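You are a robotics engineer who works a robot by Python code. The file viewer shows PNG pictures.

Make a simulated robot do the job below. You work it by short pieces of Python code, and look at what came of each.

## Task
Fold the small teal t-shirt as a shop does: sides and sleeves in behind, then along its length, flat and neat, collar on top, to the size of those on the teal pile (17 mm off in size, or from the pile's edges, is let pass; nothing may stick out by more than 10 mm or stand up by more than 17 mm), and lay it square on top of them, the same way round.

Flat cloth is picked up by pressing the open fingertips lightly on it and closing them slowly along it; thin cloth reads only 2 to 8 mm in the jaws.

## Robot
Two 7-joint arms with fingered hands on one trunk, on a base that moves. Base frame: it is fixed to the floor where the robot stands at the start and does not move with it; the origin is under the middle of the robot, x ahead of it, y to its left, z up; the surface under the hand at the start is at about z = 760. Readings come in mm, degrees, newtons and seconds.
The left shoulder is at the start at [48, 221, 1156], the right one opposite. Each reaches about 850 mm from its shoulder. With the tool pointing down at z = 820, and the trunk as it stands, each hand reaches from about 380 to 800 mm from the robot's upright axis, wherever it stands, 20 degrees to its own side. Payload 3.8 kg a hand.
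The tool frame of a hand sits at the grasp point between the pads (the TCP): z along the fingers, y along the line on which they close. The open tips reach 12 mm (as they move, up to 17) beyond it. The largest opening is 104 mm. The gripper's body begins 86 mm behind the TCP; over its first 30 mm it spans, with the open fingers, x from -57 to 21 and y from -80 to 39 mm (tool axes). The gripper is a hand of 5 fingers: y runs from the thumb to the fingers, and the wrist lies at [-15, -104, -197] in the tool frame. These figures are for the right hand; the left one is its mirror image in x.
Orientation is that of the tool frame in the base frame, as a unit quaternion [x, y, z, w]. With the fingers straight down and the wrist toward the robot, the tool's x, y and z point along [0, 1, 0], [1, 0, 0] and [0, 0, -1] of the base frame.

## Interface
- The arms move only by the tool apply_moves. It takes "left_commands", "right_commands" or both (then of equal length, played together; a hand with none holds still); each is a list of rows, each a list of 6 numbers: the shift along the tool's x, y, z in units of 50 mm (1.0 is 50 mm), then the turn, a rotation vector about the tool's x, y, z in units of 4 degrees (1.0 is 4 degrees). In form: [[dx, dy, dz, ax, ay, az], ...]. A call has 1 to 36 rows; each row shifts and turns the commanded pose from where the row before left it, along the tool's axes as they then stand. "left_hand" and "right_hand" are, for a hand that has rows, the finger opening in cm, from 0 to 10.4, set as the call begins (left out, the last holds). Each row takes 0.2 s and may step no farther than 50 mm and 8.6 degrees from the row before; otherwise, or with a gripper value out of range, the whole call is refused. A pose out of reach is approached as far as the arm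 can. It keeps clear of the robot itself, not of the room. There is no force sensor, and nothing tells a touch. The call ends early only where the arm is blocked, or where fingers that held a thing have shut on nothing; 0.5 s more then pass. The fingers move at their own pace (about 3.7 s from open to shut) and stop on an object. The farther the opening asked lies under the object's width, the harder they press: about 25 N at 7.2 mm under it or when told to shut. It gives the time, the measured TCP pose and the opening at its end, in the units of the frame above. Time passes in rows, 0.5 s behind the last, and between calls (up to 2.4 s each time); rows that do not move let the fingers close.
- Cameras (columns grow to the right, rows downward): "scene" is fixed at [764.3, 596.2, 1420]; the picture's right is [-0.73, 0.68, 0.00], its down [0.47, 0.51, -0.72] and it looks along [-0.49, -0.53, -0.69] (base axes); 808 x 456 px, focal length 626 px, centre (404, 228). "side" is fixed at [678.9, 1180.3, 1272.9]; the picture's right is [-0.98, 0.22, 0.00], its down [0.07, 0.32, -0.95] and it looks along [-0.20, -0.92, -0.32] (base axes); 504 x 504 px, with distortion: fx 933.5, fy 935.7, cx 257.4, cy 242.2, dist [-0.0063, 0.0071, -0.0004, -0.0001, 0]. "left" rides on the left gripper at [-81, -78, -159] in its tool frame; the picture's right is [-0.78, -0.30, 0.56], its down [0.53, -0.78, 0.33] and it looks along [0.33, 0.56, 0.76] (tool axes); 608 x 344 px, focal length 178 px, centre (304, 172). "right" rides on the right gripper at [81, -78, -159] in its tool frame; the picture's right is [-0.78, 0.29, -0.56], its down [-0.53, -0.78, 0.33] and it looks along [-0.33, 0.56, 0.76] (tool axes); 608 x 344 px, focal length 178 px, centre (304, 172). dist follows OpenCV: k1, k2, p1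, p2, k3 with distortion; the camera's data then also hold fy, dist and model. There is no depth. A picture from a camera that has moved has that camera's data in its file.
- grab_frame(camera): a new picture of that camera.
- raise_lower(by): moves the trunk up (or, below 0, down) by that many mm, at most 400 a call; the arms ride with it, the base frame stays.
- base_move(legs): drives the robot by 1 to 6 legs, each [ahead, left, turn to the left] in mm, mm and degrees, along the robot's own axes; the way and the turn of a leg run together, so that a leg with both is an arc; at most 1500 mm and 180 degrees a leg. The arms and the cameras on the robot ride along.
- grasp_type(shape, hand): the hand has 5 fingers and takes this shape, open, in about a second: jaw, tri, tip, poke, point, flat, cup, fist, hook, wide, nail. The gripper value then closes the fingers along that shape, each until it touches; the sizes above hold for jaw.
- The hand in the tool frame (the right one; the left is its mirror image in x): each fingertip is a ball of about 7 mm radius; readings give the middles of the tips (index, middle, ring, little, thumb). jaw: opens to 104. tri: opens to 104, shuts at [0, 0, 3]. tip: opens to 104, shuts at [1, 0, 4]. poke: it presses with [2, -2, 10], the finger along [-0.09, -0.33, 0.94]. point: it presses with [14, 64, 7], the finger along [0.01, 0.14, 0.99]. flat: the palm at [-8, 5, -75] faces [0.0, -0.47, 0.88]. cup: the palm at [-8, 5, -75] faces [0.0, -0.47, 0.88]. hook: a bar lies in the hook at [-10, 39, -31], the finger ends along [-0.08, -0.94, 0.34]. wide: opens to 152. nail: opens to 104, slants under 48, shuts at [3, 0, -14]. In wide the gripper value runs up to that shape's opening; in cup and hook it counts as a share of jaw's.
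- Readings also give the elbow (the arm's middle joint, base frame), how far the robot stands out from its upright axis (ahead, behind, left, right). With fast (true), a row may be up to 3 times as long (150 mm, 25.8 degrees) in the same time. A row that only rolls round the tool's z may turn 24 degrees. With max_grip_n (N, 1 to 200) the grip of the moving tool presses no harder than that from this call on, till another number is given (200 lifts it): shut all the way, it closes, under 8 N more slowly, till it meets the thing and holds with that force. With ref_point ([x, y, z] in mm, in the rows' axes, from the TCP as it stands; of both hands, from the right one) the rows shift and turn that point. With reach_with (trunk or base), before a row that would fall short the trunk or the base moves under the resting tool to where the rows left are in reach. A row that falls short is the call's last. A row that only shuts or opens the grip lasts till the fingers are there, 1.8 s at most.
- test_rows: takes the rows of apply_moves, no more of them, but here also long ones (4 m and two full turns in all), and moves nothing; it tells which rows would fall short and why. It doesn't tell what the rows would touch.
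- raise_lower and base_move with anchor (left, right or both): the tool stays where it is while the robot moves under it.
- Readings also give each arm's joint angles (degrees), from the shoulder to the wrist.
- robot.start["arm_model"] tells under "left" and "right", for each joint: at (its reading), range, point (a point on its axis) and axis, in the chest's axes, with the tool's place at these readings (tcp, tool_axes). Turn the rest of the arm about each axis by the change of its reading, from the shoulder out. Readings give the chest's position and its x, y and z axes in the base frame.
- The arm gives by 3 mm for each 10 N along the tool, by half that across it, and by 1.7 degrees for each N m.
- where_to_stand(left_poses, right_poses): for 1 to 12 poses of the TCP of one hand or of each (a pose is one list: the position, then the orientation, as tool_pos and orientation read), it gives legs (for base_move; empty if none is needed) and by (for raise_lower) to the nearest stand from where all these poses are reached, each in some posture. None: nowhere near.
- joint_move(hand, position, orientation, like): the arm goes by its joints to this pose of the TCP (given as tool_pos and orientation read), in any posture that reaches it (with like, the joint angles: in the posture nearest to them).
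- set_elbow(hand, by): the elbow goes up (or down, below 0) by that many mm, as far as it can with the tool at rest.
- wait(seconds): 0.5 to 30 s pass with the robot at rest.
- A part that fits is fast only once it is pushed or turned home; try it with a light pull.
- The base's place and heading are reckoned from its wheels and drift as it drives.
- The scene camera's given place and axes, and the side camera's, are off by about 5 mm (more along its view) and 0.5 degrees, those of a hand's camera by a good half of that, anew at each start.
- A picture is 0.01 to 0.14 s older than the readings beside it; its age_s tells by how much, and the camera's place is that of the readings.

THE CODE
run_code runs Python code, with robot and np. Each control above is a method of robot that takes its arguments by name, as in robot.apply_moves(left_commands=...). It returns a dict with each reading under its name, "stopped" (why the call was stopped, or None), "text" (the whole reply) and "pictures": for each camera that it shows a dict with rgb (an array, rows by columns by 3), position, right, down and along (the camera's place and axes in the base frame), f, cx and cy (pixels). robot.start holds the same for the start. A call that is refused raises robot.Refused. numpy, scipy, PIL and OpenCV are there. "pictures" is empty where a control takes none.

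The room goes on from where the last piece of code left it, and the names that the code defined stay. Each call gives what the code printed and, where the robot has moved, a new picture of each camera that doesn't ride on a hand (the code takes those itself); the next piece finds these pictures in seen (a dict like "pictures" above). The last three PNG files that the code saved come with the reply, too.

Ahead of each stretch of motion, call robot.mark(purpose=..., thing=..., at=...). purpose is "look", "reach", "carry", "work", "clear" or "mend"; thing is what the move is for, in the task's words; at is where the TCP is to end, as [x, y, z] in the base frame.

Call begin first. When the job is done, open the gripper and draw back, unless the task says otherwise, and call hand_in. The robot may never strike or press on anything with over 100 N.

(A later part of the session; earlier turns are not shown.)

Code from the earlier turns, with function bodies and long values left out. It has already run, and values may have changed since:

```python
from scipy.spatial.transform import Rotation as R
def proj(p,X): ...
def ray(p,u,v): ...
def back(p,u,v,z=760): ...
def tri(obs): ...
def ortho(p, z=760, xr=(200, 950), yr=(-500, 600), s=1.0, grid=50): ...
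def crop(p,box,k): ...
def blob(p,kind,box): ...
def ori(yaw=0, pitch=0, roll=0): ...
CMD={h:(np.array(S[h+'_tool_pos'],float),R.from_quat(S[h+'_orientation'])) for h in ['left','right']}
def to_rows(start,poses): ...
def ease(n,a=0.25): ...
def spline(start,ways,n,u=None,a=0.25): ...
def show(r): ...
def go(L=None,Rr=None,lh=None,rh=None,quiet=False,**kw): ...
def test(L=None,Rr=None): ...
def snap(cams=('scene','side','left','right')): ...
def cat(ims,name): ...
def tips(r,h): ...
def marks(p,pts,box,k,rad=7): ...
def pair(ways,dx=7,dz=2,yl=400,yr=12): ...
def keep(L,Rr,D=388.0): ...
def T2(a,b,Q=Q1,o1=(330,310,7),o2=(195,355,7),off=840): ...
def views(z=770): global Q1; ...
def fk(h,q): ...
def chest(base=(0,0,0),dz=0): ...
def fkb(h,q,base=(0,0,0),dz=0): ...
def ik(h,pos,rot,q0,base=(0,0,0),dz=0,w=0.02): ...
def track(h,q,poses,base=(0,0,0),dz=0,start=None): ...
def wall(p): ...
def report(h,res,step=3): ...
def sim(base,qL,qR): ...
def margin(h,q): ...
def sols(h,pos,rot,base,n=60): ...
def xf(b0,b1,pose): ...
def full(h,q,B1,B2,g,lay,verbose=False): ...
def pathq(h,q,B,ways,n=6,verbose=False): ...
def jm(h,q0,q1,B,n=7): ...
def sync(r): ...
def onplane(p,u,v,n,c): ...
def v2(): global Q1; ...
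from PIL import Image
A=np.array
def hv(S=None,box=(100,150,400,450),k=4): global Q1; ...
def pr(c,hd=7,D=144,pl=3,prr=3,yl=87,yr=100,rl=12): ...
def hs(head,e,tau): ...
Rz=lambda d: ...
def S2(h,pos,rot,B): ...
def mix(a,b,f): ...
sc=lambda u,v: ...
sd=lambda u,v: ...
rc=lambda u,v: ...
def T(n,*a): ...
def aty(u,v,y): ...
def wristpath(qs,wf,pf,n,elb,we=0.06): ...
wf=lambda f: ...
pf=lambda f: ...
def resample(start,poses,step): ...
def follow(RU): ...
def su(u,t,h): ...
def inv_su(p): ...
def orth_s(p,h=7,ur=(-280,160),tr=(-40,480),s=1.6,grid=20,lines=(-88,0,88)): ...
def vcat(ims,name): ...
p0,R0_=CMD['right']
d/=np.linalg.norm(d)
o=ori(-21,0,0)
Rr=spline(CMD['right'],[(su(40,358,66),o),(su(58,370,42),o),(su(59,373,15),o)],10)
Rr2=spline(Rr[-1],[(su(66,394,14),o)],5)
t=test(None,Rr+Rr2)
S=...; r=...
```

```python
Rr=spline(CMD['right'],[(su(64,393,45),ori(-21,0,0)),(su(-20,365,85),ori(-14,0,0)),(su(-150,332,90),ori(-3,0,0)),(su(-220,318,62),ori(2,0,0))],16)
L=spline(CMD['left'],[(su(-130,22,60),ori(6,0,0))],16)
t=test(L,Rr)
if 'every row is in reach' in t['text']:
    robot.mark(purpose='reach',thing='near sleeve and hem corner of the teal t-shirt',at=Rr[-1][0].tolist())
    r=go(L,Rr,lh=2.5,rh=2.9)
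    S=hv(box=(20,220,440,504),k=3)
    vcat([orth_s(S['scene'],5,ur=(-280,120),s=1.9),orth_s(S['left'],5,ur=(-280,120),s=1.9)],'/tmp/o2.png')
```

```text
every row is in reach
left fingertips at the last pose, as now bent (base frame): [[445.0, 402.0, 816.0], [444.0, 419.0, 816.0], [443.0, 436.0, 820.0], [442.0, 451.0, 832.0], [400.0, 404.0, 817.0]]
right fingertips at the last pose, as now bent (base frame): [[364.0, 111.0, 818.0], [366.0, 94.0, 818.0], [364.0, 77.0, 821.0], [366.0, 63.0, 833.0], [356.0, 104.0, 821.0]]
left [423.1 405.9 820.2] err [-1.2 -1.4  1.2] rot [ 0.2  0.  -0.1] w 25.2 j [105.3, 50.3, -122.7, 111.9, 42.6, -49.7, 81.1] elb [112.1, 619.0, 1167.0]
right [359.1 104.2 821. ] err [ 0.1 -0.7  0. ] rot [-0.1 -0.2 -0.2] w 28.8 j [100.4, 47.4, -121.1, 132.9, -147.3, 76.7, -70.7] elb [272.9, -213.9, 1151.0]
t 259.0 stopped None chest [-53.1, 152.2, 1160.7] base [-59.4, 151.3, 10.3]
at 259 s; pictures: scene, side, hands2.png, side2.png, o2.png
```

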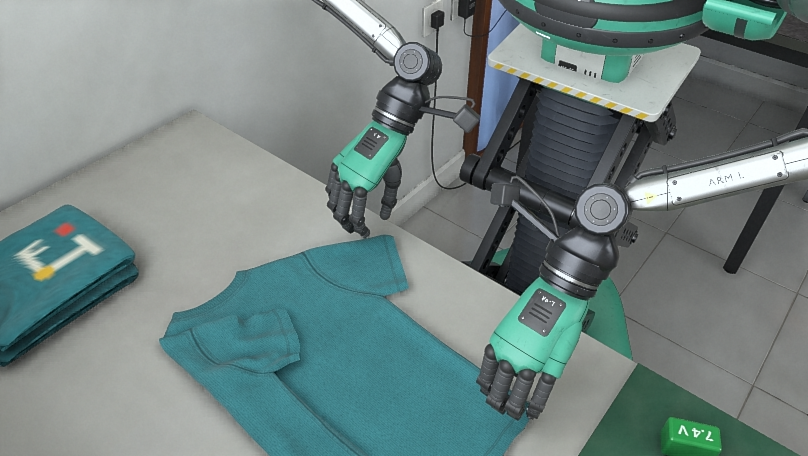

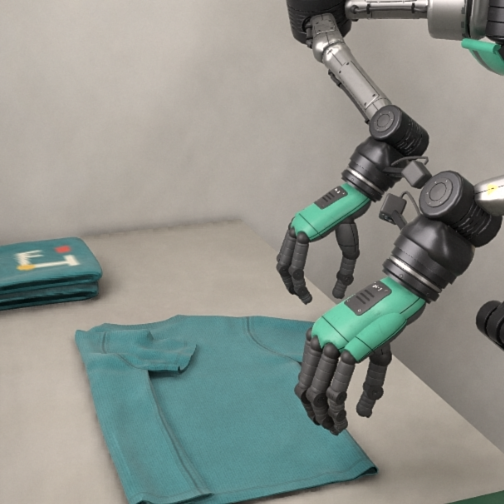

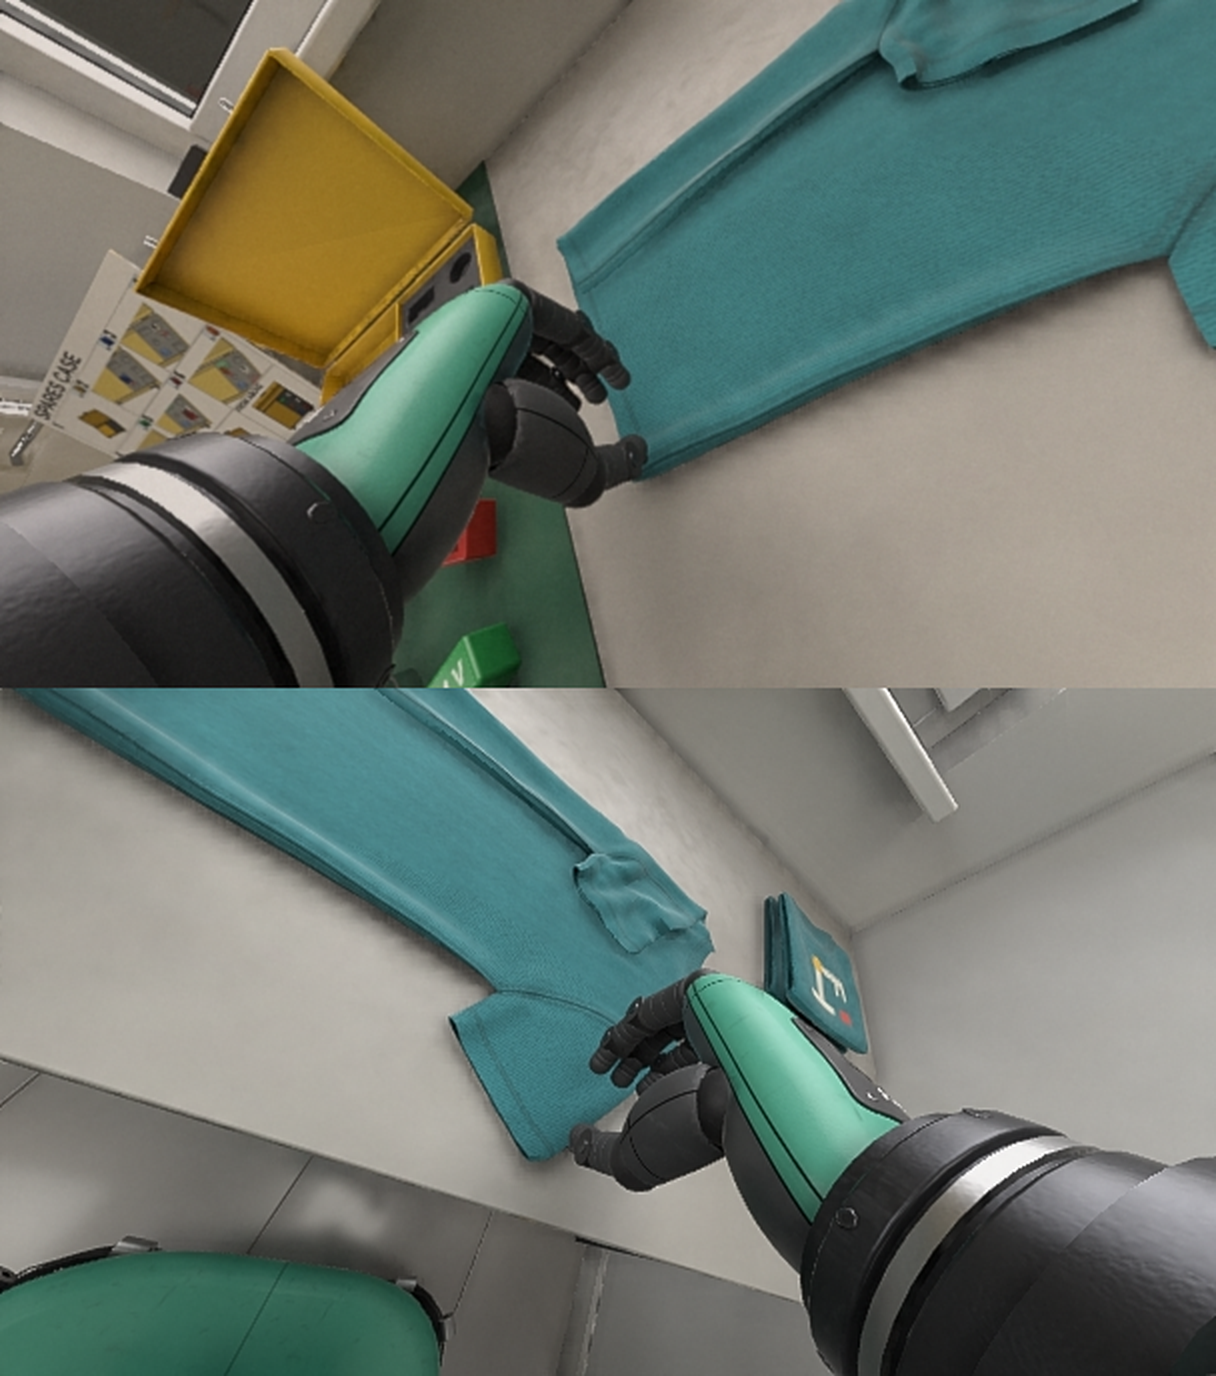

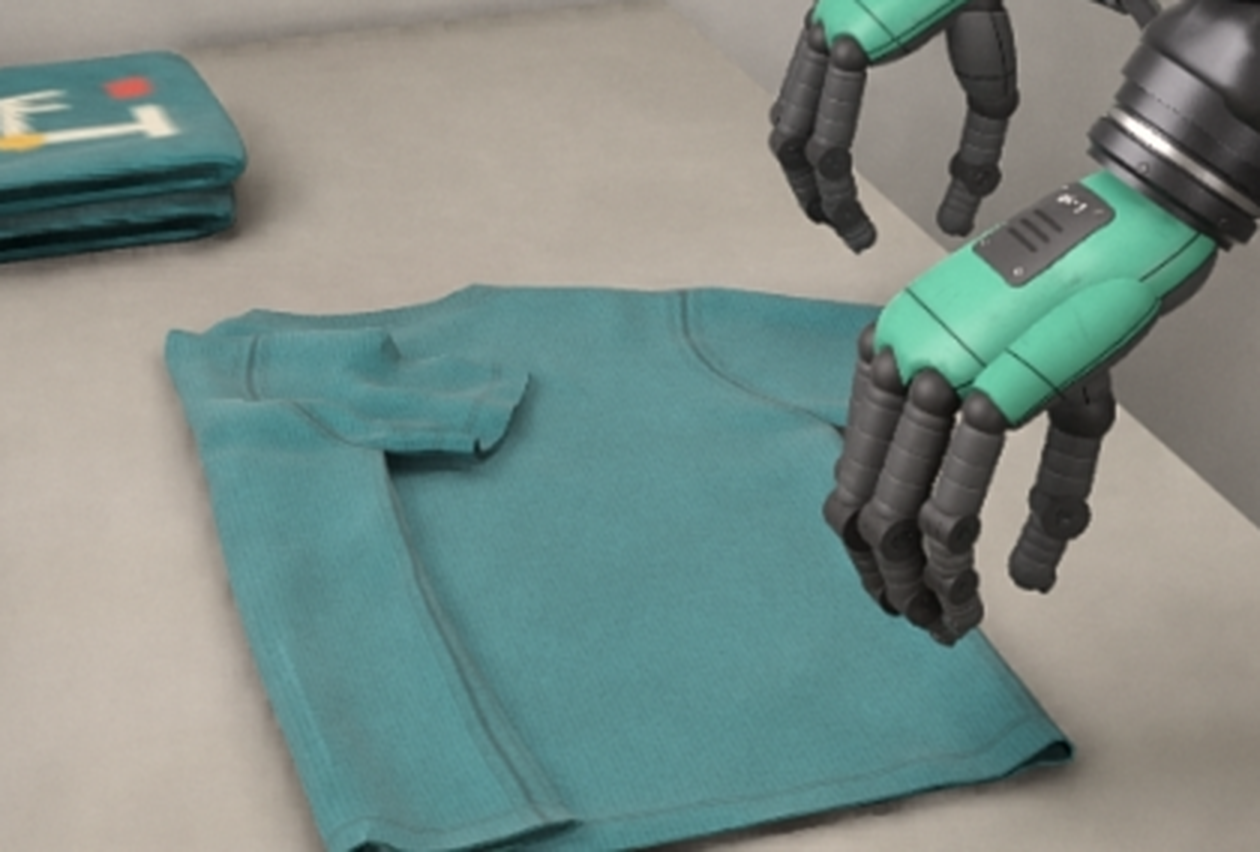

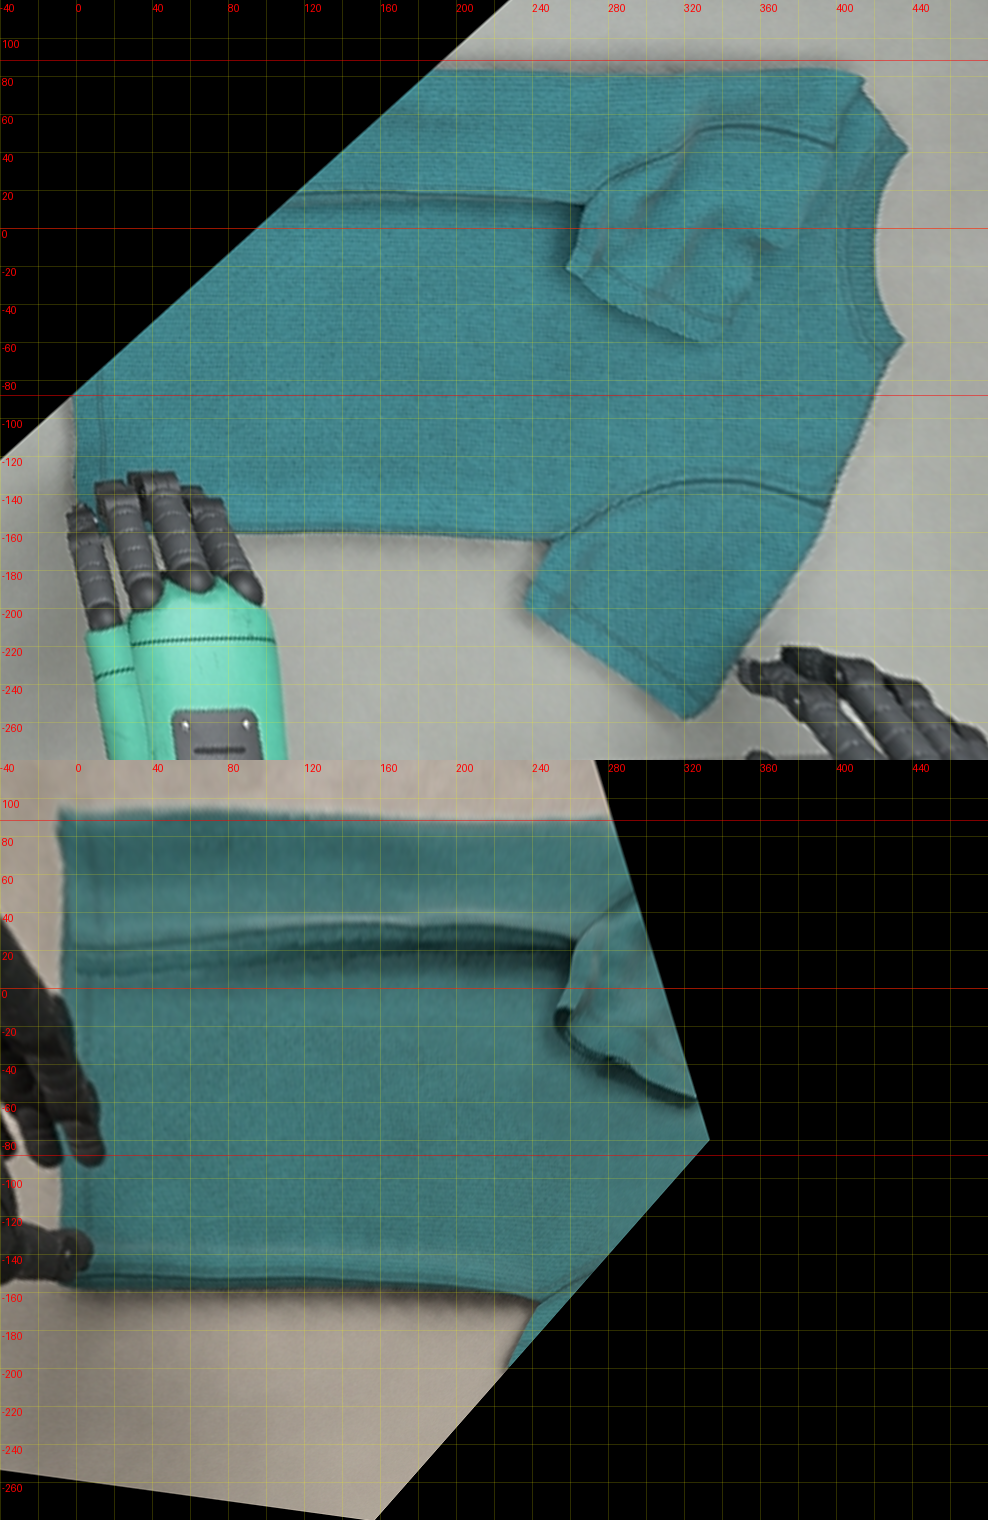

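```python
orth_s(S['right'],4,ur=(-290,-120),tr=(180,420),s=4,grid=10).save('/tmp/o1.png')
for pe in (-10,-20,-30):
    Rr=spline(CMD['right'],[(su(-221,320,11),ori(2,0,0))],3)
    Rr+=spline(Rr[-1],[(su(-190,320,70),ori(0,pe*0.3,0)),(su(-100,320,110),ori(-2,pe*0.7,0)),(su(-25,320,75),ori(-4,pe,0)),(su(15,320,32),ori(-5,pe,0))],14)
    L=spline(CMD['left'],[(su(-132,18,11),ori(6,0,0))],3)
    L+=spline(L[-1],[(su(-120,18,28),ori(6,pe*0.5,0)),(su(-95,18,35),ori(6,pe,0)),(su(-65,18,28),ori(6,pe*1.3,0))],14)
    print(pe); t=test(L,Rr)
print(robot.start['arm_model']['right'])
```

```text
-10
every row is in reach
left fingertips at the last pose, as now bent (base frame): [[506.0, 411.0, 779.0], [504.0, 428.0, 780.0], [504.0, 445.0, 783.0], [507.0, 461.0, 795.0], [466.0, 413.0, 790.0]]
right fingertips at the last pose, as now bent (base frame): [[613.0, 126.0, 783.0], [613.0, 109.0, 783.0], [612.0, 92.0, 787.0], [614.0, 77.0, 799.0], [570.0, 124.0, 792.0]]
-20
every row is in reach
left fingertips at the last pose, as now bent (base frame): [[504.0, 411.0, 775.0], [501.0, 428.0, 776.0], [502.0, 445.0, 779.0], [508.0, 461.0, 789.0], [467.0, 413.0, 794.0]]
right fingertips at the last pose, as now bent (base frame): [[612.0, 126.0, 780.0], [611.0, 109.0, 780.0], [611.0, 92.0, 783.0], [616.0, 77.0, 794.0], [570.0, 124.0, 796.0]]
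-30
every row is in reach
left fingertips at the last pose, as now bent (base frame): [[501.0, 411.0, 772.0], [498.0, 428.0, 773.0], [500.0, 445.0, 775.0], [507.0, 461.0, 783.0], [469.0, 414.0, 799.0]]
right fingertips at the last pose, as now bent (base frame): [[610.0, 126.0, 777.0], [609.0, 109.0, 776.0], [609.0, 92.0, 780.0], [616.0, 77.0, 789.0], [572.0, 124.0, 800.0]]
{'at': [105.19, 23.41, -81.93, 117.12, -116.07, 98.55, -89.97], 'range': [[-66.0, 170.0], [-23.0, 147.0], [-147.0, 147.0], [2.0, 144.0], [-164.0, 164.0], [-115.0, 115.0], [-172.0, 172.0]], 'point': [[39.7, -152.2, 0.2], [39.7, -221.2, 0.2], [117.3, -256.0, 21.3], [308.5, -310.4, 77.5], [326.1, -204.7, 97.9], [304.1, 16.0, 120.8], [342.8, 15.7, 81.7]], 'axis': [[0.0, -1.0, -0.0001], [0.2622, 0.0001, -0.965], [0.8856, -0.3974, 0.2406], [-0.3134, -0.129, 0.9408], [-0.0986, 0.9898, 0.1029], [-0.7106, 0.0023, -0.7036], [0.7036, -0.0063, -0.7106]], 'slides': [False, False, False, False, False, False, False], 'tcp': [434.2, 29.7, -60.7], 'tool_axes': [[0.0065, 1.0, -0.0025], [0.9909, -0.0061, 0.1342], [0.1342, -0.0033, -0.9909]]}
at 259 s; pictures: scene, side, o1.png
```

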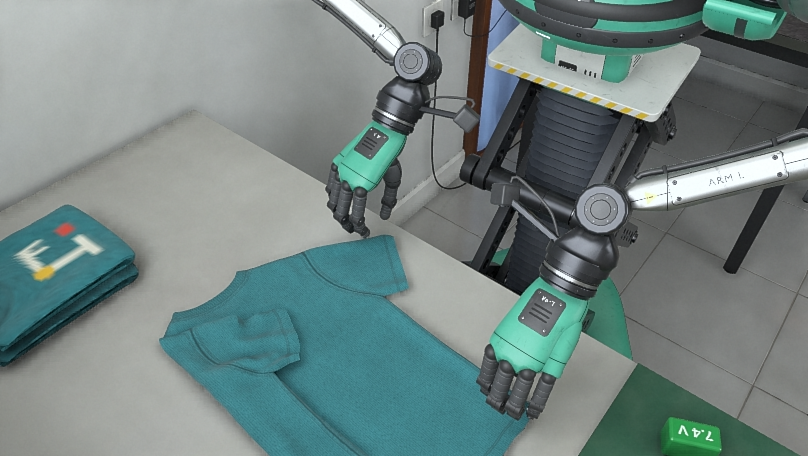

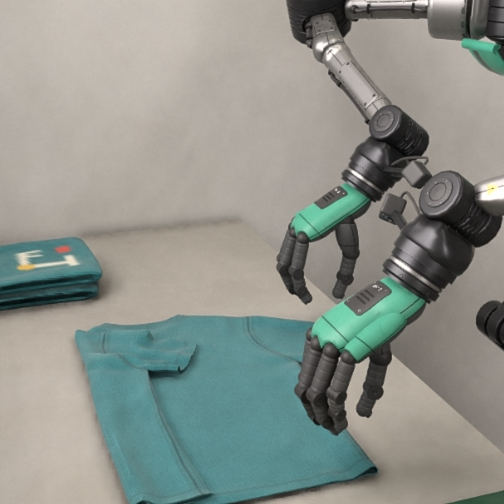

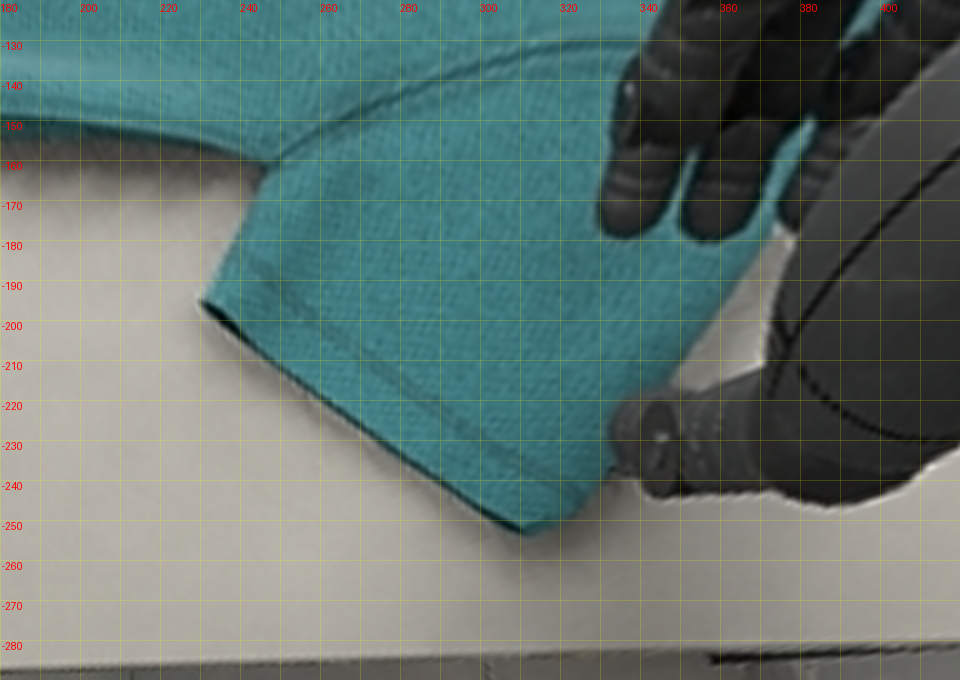

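```python
a=marks(S['scene'],tips(r,'right'),(310,170,430,270),6); b=marks(S['right'],tips(r,'right'),(240,160,360,260),6)
c=marks(S['scene'],tips(r,'left'),(460,340,580,440),6); d=marks(S['left'],tips(r,'left'),(260,160,380,260),6)
im=Image.new('RGB',(1440,1200)); im.paste(a,(0,0)); im.paste(b,(720,0)); im.paste(c,(0,600)); im.paste(d,(720,600)); im.save('/tmp/c.png')
```

```text
at 259 s; pictures: c.png
```

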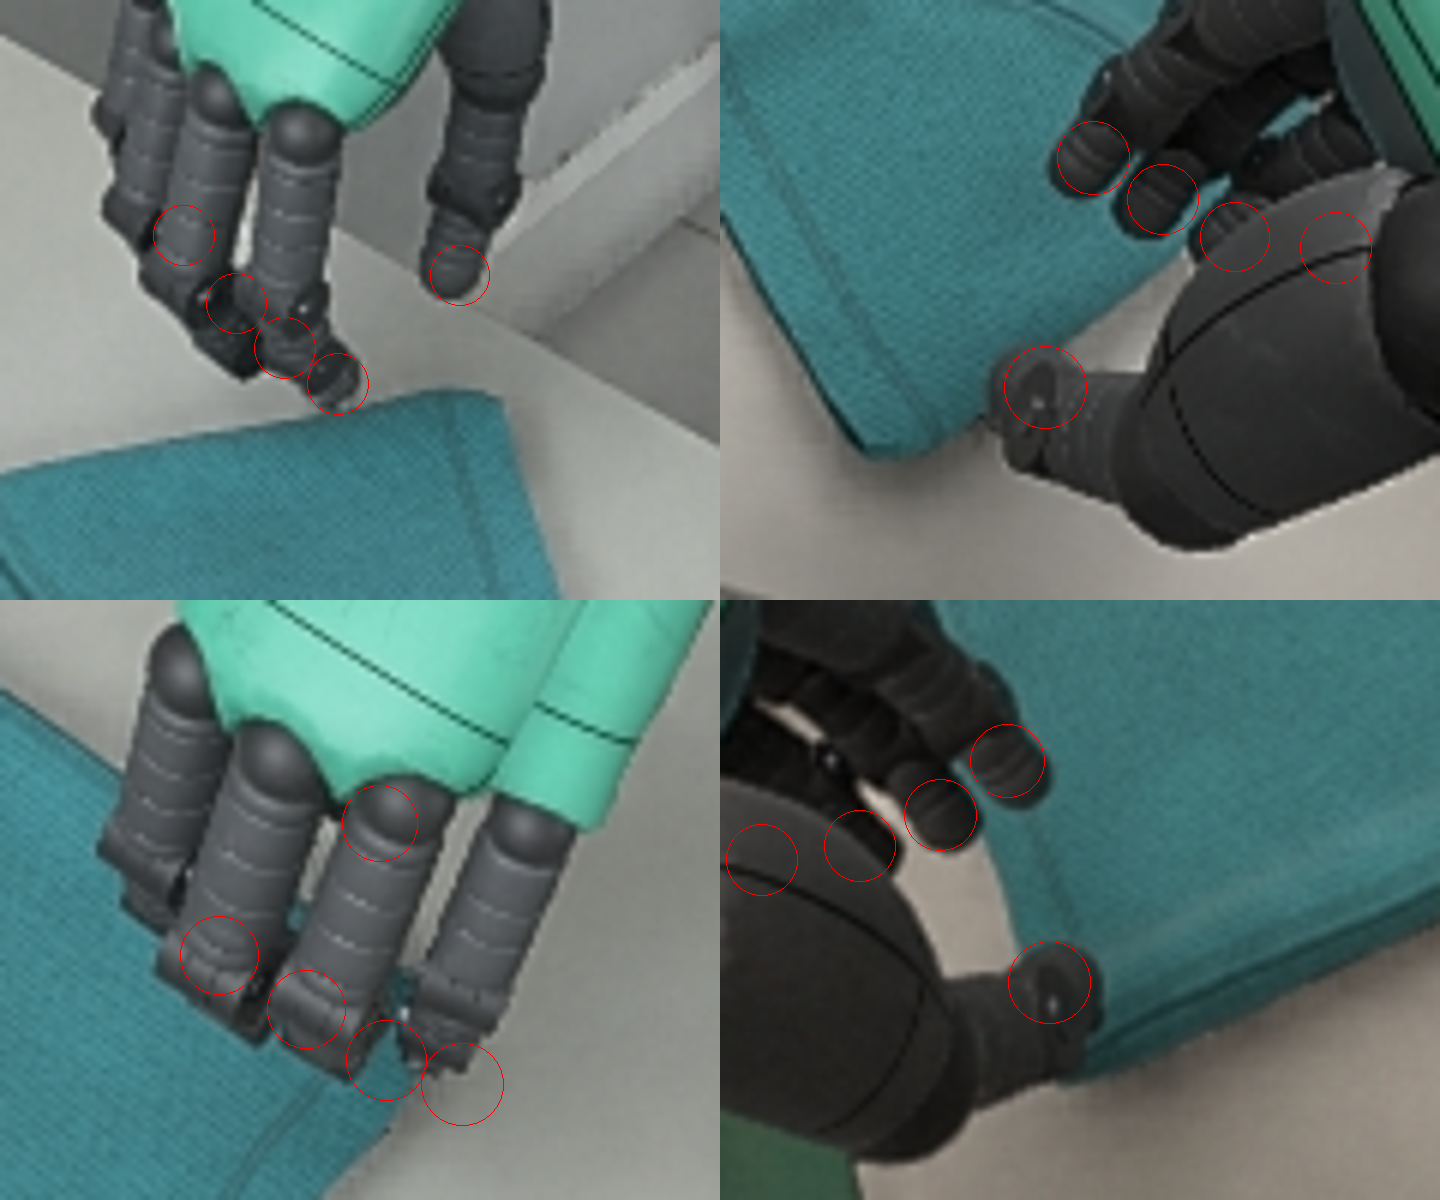

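```python
Rr=spline(CMD['right'],[(su(-221.5,315,30),ori(2,0,0)),(su(-221.5,314.5,10.8),ori(2,0,0))],5)
L=spline(CMD['left'],[(su(-130.5,20,30),ori(6,0,0)),(su(-130.5,20,10.3),ori(6,0,0))],5)
robot.mark(purpose='reach',thing='near sleeve and hem corner of the teal t-shirt',at=Rr[-1][0].tolist())
r=go(L,Rr)
S=hv(box=(240,260,440,504),k=4)
```

```text
left [422.2 407.9 772.3] err [-1.4 -1.4  3. ] rot [ 0.3 -0.2 -0.1] w 25.2 j [99.4, 47.7, -124.1, 107.4, 35.4, -46.4, 86.2] elb [123.1, 610.9, 1145.0]
right [357.3 108.6 773.4] err [0.1 0.3 3.6] rot [ 0.  -0.3 -0.2] w 29.4 j [94.2, 43.7, -123.4, 127.5, -153.9, 74.9, -67.0] elb [280.9, -198.9, 1125.0]
t 260.4 stopped None chest [-54.0, 152.3, 1159.6] base [-59.4, 151.3, 10.3]
at 260 s; pictures: scene, side, hands2.png, side2.png
```

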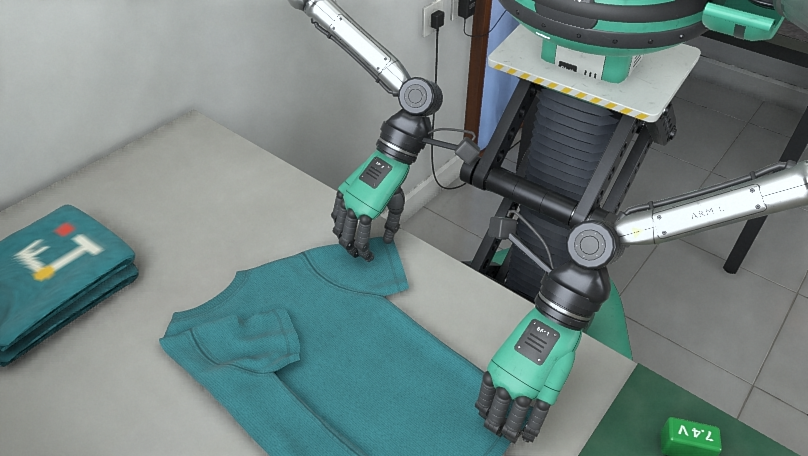

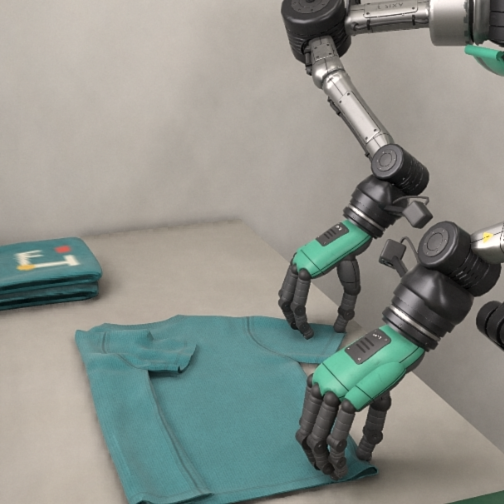

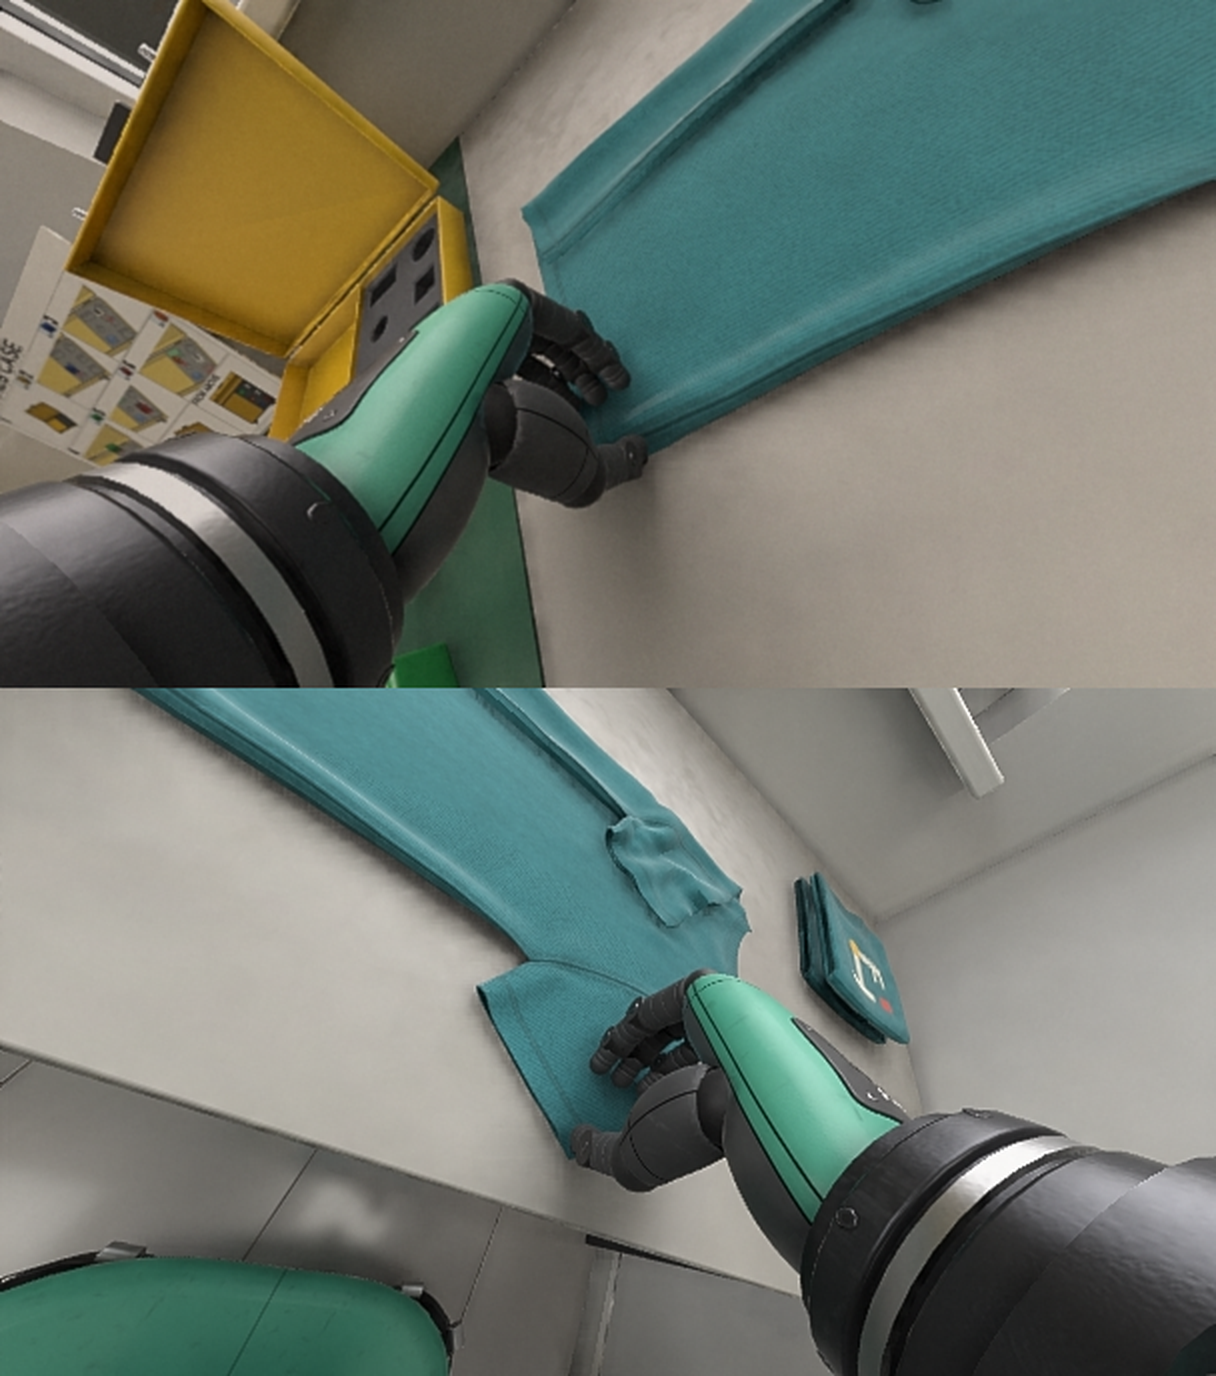

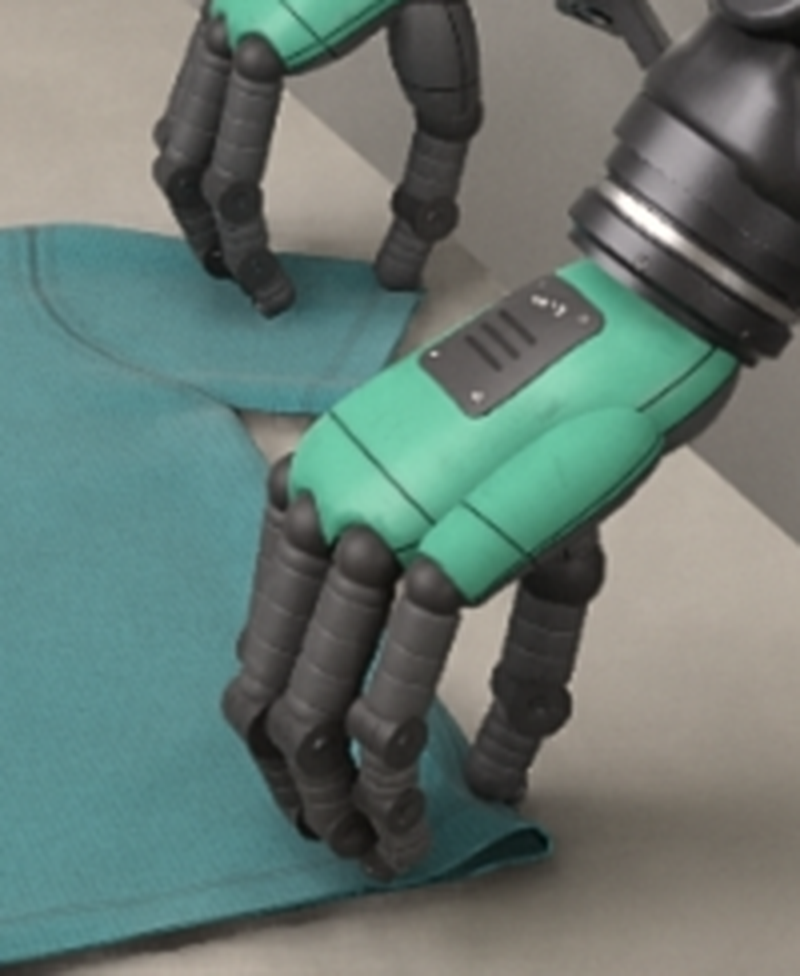

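```python
robot.mark(purpose='reach',thing='near sleeve and hem corner of the teal t-shirt',at=CMD['right'][0].tolist())
r=go([CMD['left']]*7,[CMD['right']]*7,lh=0,rh=0)
Rr=spline(CMD['right'],[(su(-217,315,35),ori(2,-3,0)),(su(-200,316,66),ori(1,-9,0))],6)
L=spline(CMD['left'],[(su(-129,20,22),ori(6,-4,0)),(su(-123,20,32),ori(6,-12,0))],6)
robot.mark(purpose='work',thing='near side and sleeve of the teal t-shirt',at=Rr[-1][0].tolist())
r=go(L,Rr)
S=hv(box=(240,260,440,504),k=4)
```

```text
left [421.9 407.9 772.8] err [-1.7 -1.4  3.5] rot [ 0.3 -0.2 -0.1] w 0.0 j [99.5, 47.8, -124.1, 107.6, 35.5, -46.5, 86.1] elb [123.0, 611.9, 1144.9]
right [356.6 108.8 773.7] err [-0.6  0.5  3.9] rot [ 0.  -0.3 -0.2] w 0.0 j [94.3, 43.6, -123.4, 127.7, -154.0, 75.0, -66.9] elb [280.9, -198.9, 1125.0]
t 263.7 stopped None chest [-54.1, 152.3, 1159.3] base [-59.4, 151.3, 10.3]
left [429.3 409.1 791.7] err [-1.8 -0.8  0.7] rot [ 0.1 -0.1 -0.1] w 0.0 j [105.5, 42.7, -124.8, 99.5, 64.5, -46.7, 66.6] elb [142.0, 595.2, 1169.9]
right [378.4 107.7 825.1] err [-0.3 -0.9  0.1] rot [ 0.1 -0.2 -0. ] w 0.0 j [102.1, 47.2, -116.9, 125.3, -131.6, 71.0, -80.8] elb [275.1, -213.0, 1159.0]
t 266.0 stopped None chest [-52.8, 152.2, 1159.8] base [-59.4, 151.3, 10.3]
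at 266 s; pictures: scene, side, hands2.png, side2.png
```

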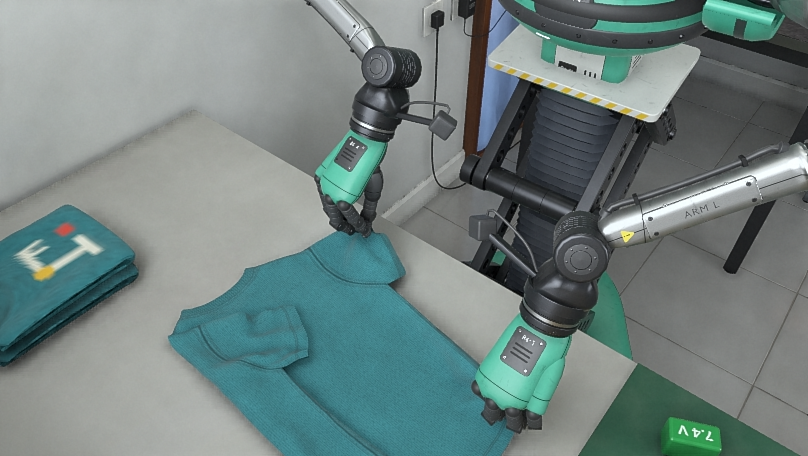

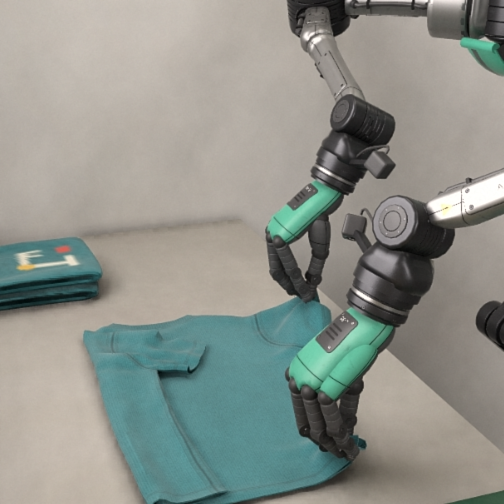

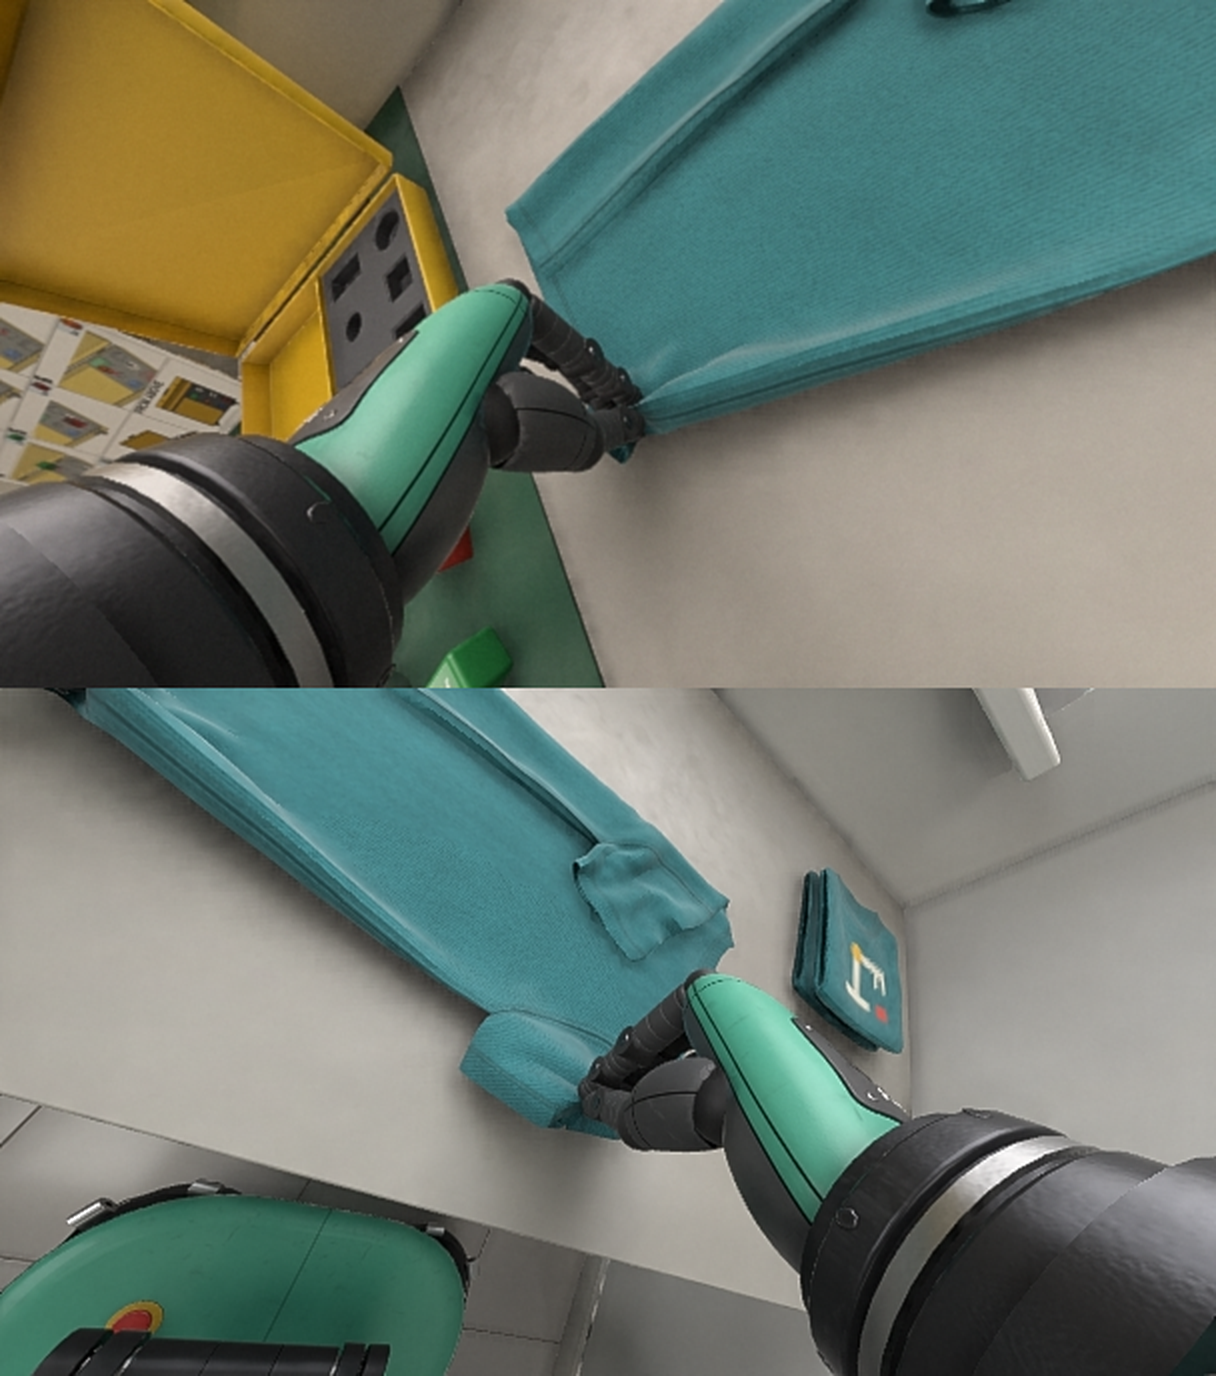

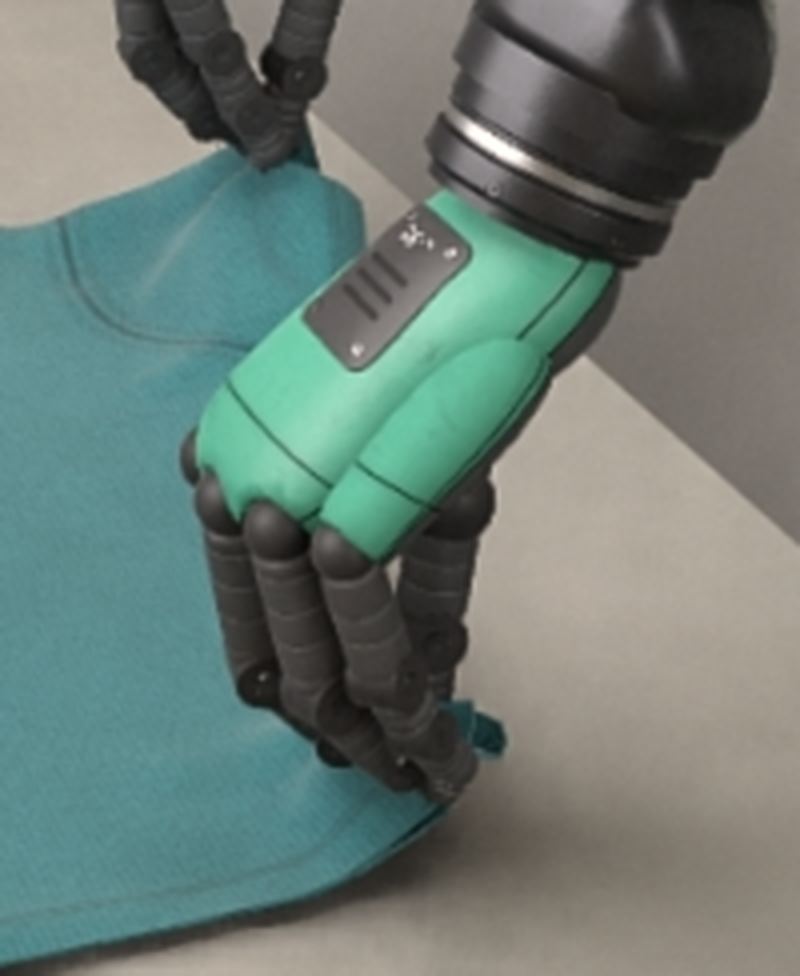

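```python
vcat([orth_s(S['scene'],6,ur=(-280,120),s=1.9),orth_s(S['left'],6,ur=(-200,120),s=1.9)],'/tmp/o2.png')
print(r['left_fingertips'],r['right_fingertips'])
```

```text
[[-8.4, 5.5, 5.0], [7.2, 2.1, 4.3], [27.9, 0.1, 0.7], [42.7, 2.5, -12.3], [-2.6, -8.5, 4.0]] [[6.4, 3.2, 3.5], [-10.7, 5.2, 5.2], [-27.8, 0.9, 0.3], [-43.4, 2.1, -13.3], [0.1, -1.8, 2.8]]
at 266 s; pictures: o2.png
```

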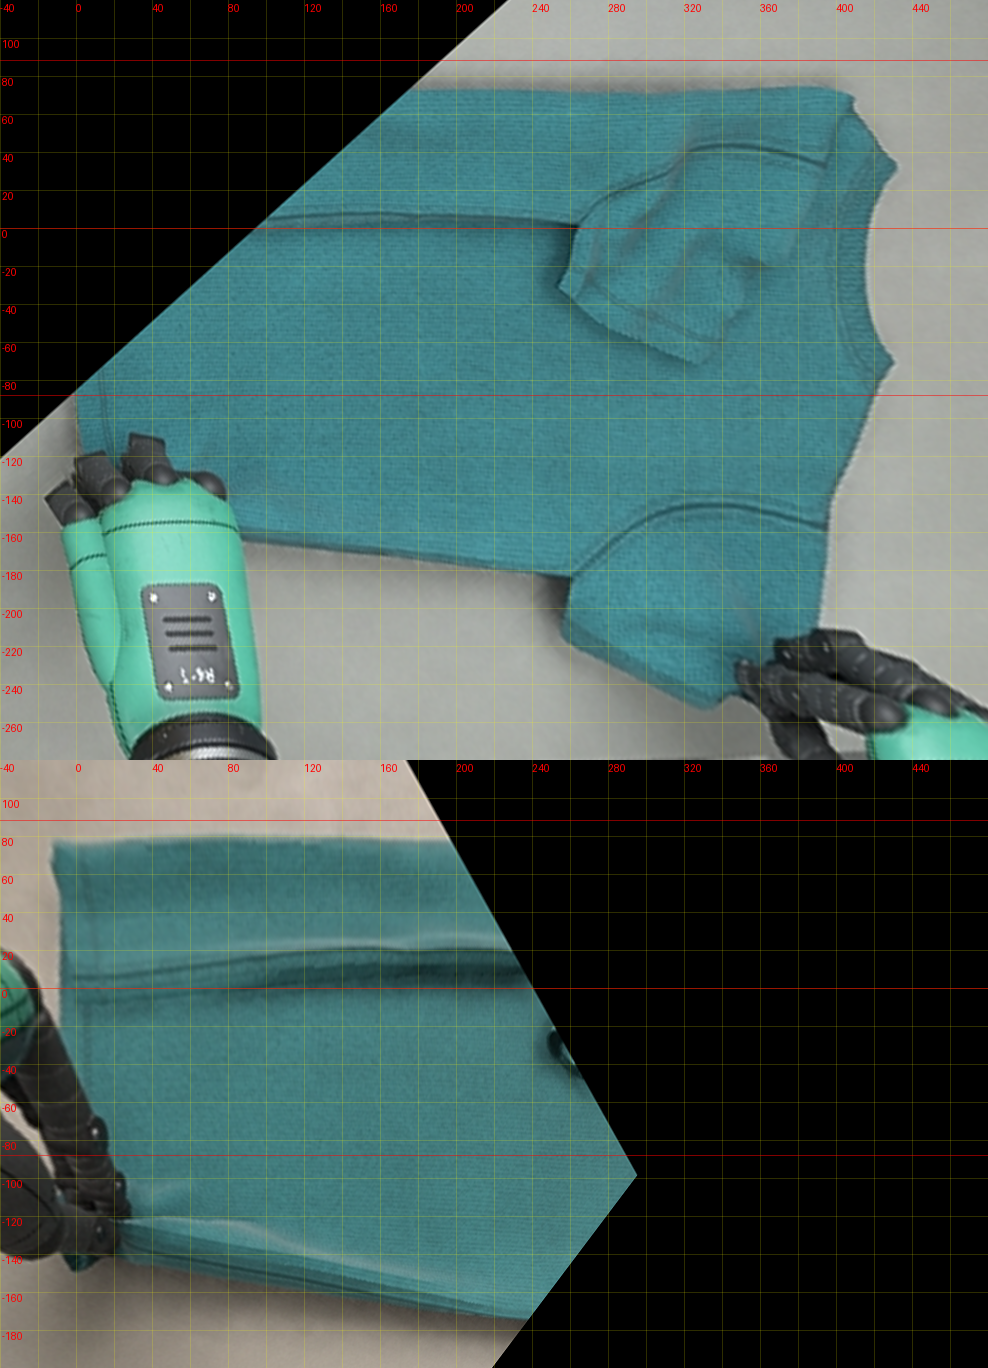

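```python
uu=[0,0.2,0.44,0.68,0.88,1]
Rr=spline(CMD['right'],[(su(-160,319,94),ori(0,-16,0)),(su(-105,322,106),ori(-2,-22,0)),(su(-55,321,90),ori(-3,-27,0)),(su(-20,319,58),ori(-4,-30,0)),(su(-7,318,38),ori(-4,-30,0))],16,u=uu)
L=spline(CMD['left'],[(su(-116,19.5,34),ori(6,-18,0)),(su(-105,19,35),ori(6,-25,0)),(su(-94,19,34),ori(6,-32,0)),(su(-85,19,31),ori(6,-37,0)),(su(-80,19,28),ori(6,-39,0))],16,u=uu)
t=test(L,Rr)
if 'every row is in reach' in t['text']:
    robot.mark(purpose='work',thing='near side and sleeve of the teal t-shirt',at=Rr[-1][0].tolist())
    r=go(L,Rr)
    S=hv(box=(20,220,440,504),k=3)
    vcat([orth_s(S['scene'],7,ur=(-160,120),s=1.9,lines=(-98,72)),orth_s(S['left'],7,ur=(-160,120),s=1.9,lines=(-98,72)),orth_s(S['right'],7,ur=(-160,120),s=1.9,lines=(-98,72))],'/tmp/o2.png')
```

```text
every row is in reach
left fingertips at the last pose, as now bent (base frame): [[475.0, 406.0, 780.0], [471.0, 420.0, 784.0], [470.0, 441.0, 788.0], [477.0, 457.0, 796.0], [464.0, 409.0, 790.0]]
right fingertips at the last pose, as now bent (base frame): [[572.0, 128.0, 792.0], [572.0, 111.0, 790.0], [569.0, 94.0, 797.0], [576.0, 79.0, 807.0], [568.0, 122.0, 795.0]]
left [472.4 413.  787.2] err [-1.4 -1.5  0.2] rot [ 0.4 -0.1  0. ] w 0.0 j [93.3, 19.9, -113.3, 50.0, 103.7, -70.3, 24.0] elb [211.2, 500.0, 1120.8]
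right [570.7 121.9 796.3] err [-0.6 -0.6 -0.7] rot [-0.  -0.1 -0.2] w 0.0 j [90.7, 18.2, -104.9, 47.6, -88.5, 67.9, -134.5] elb [315.9, -71.1, 1112.2]
t 269.8 stopped None chest [-52.5, 152.2, 1159.4] base [-59.4, 151.3, 10.3]
at 270 s; pictures: scene, side, hands2.png, side2.png, o2.png
```

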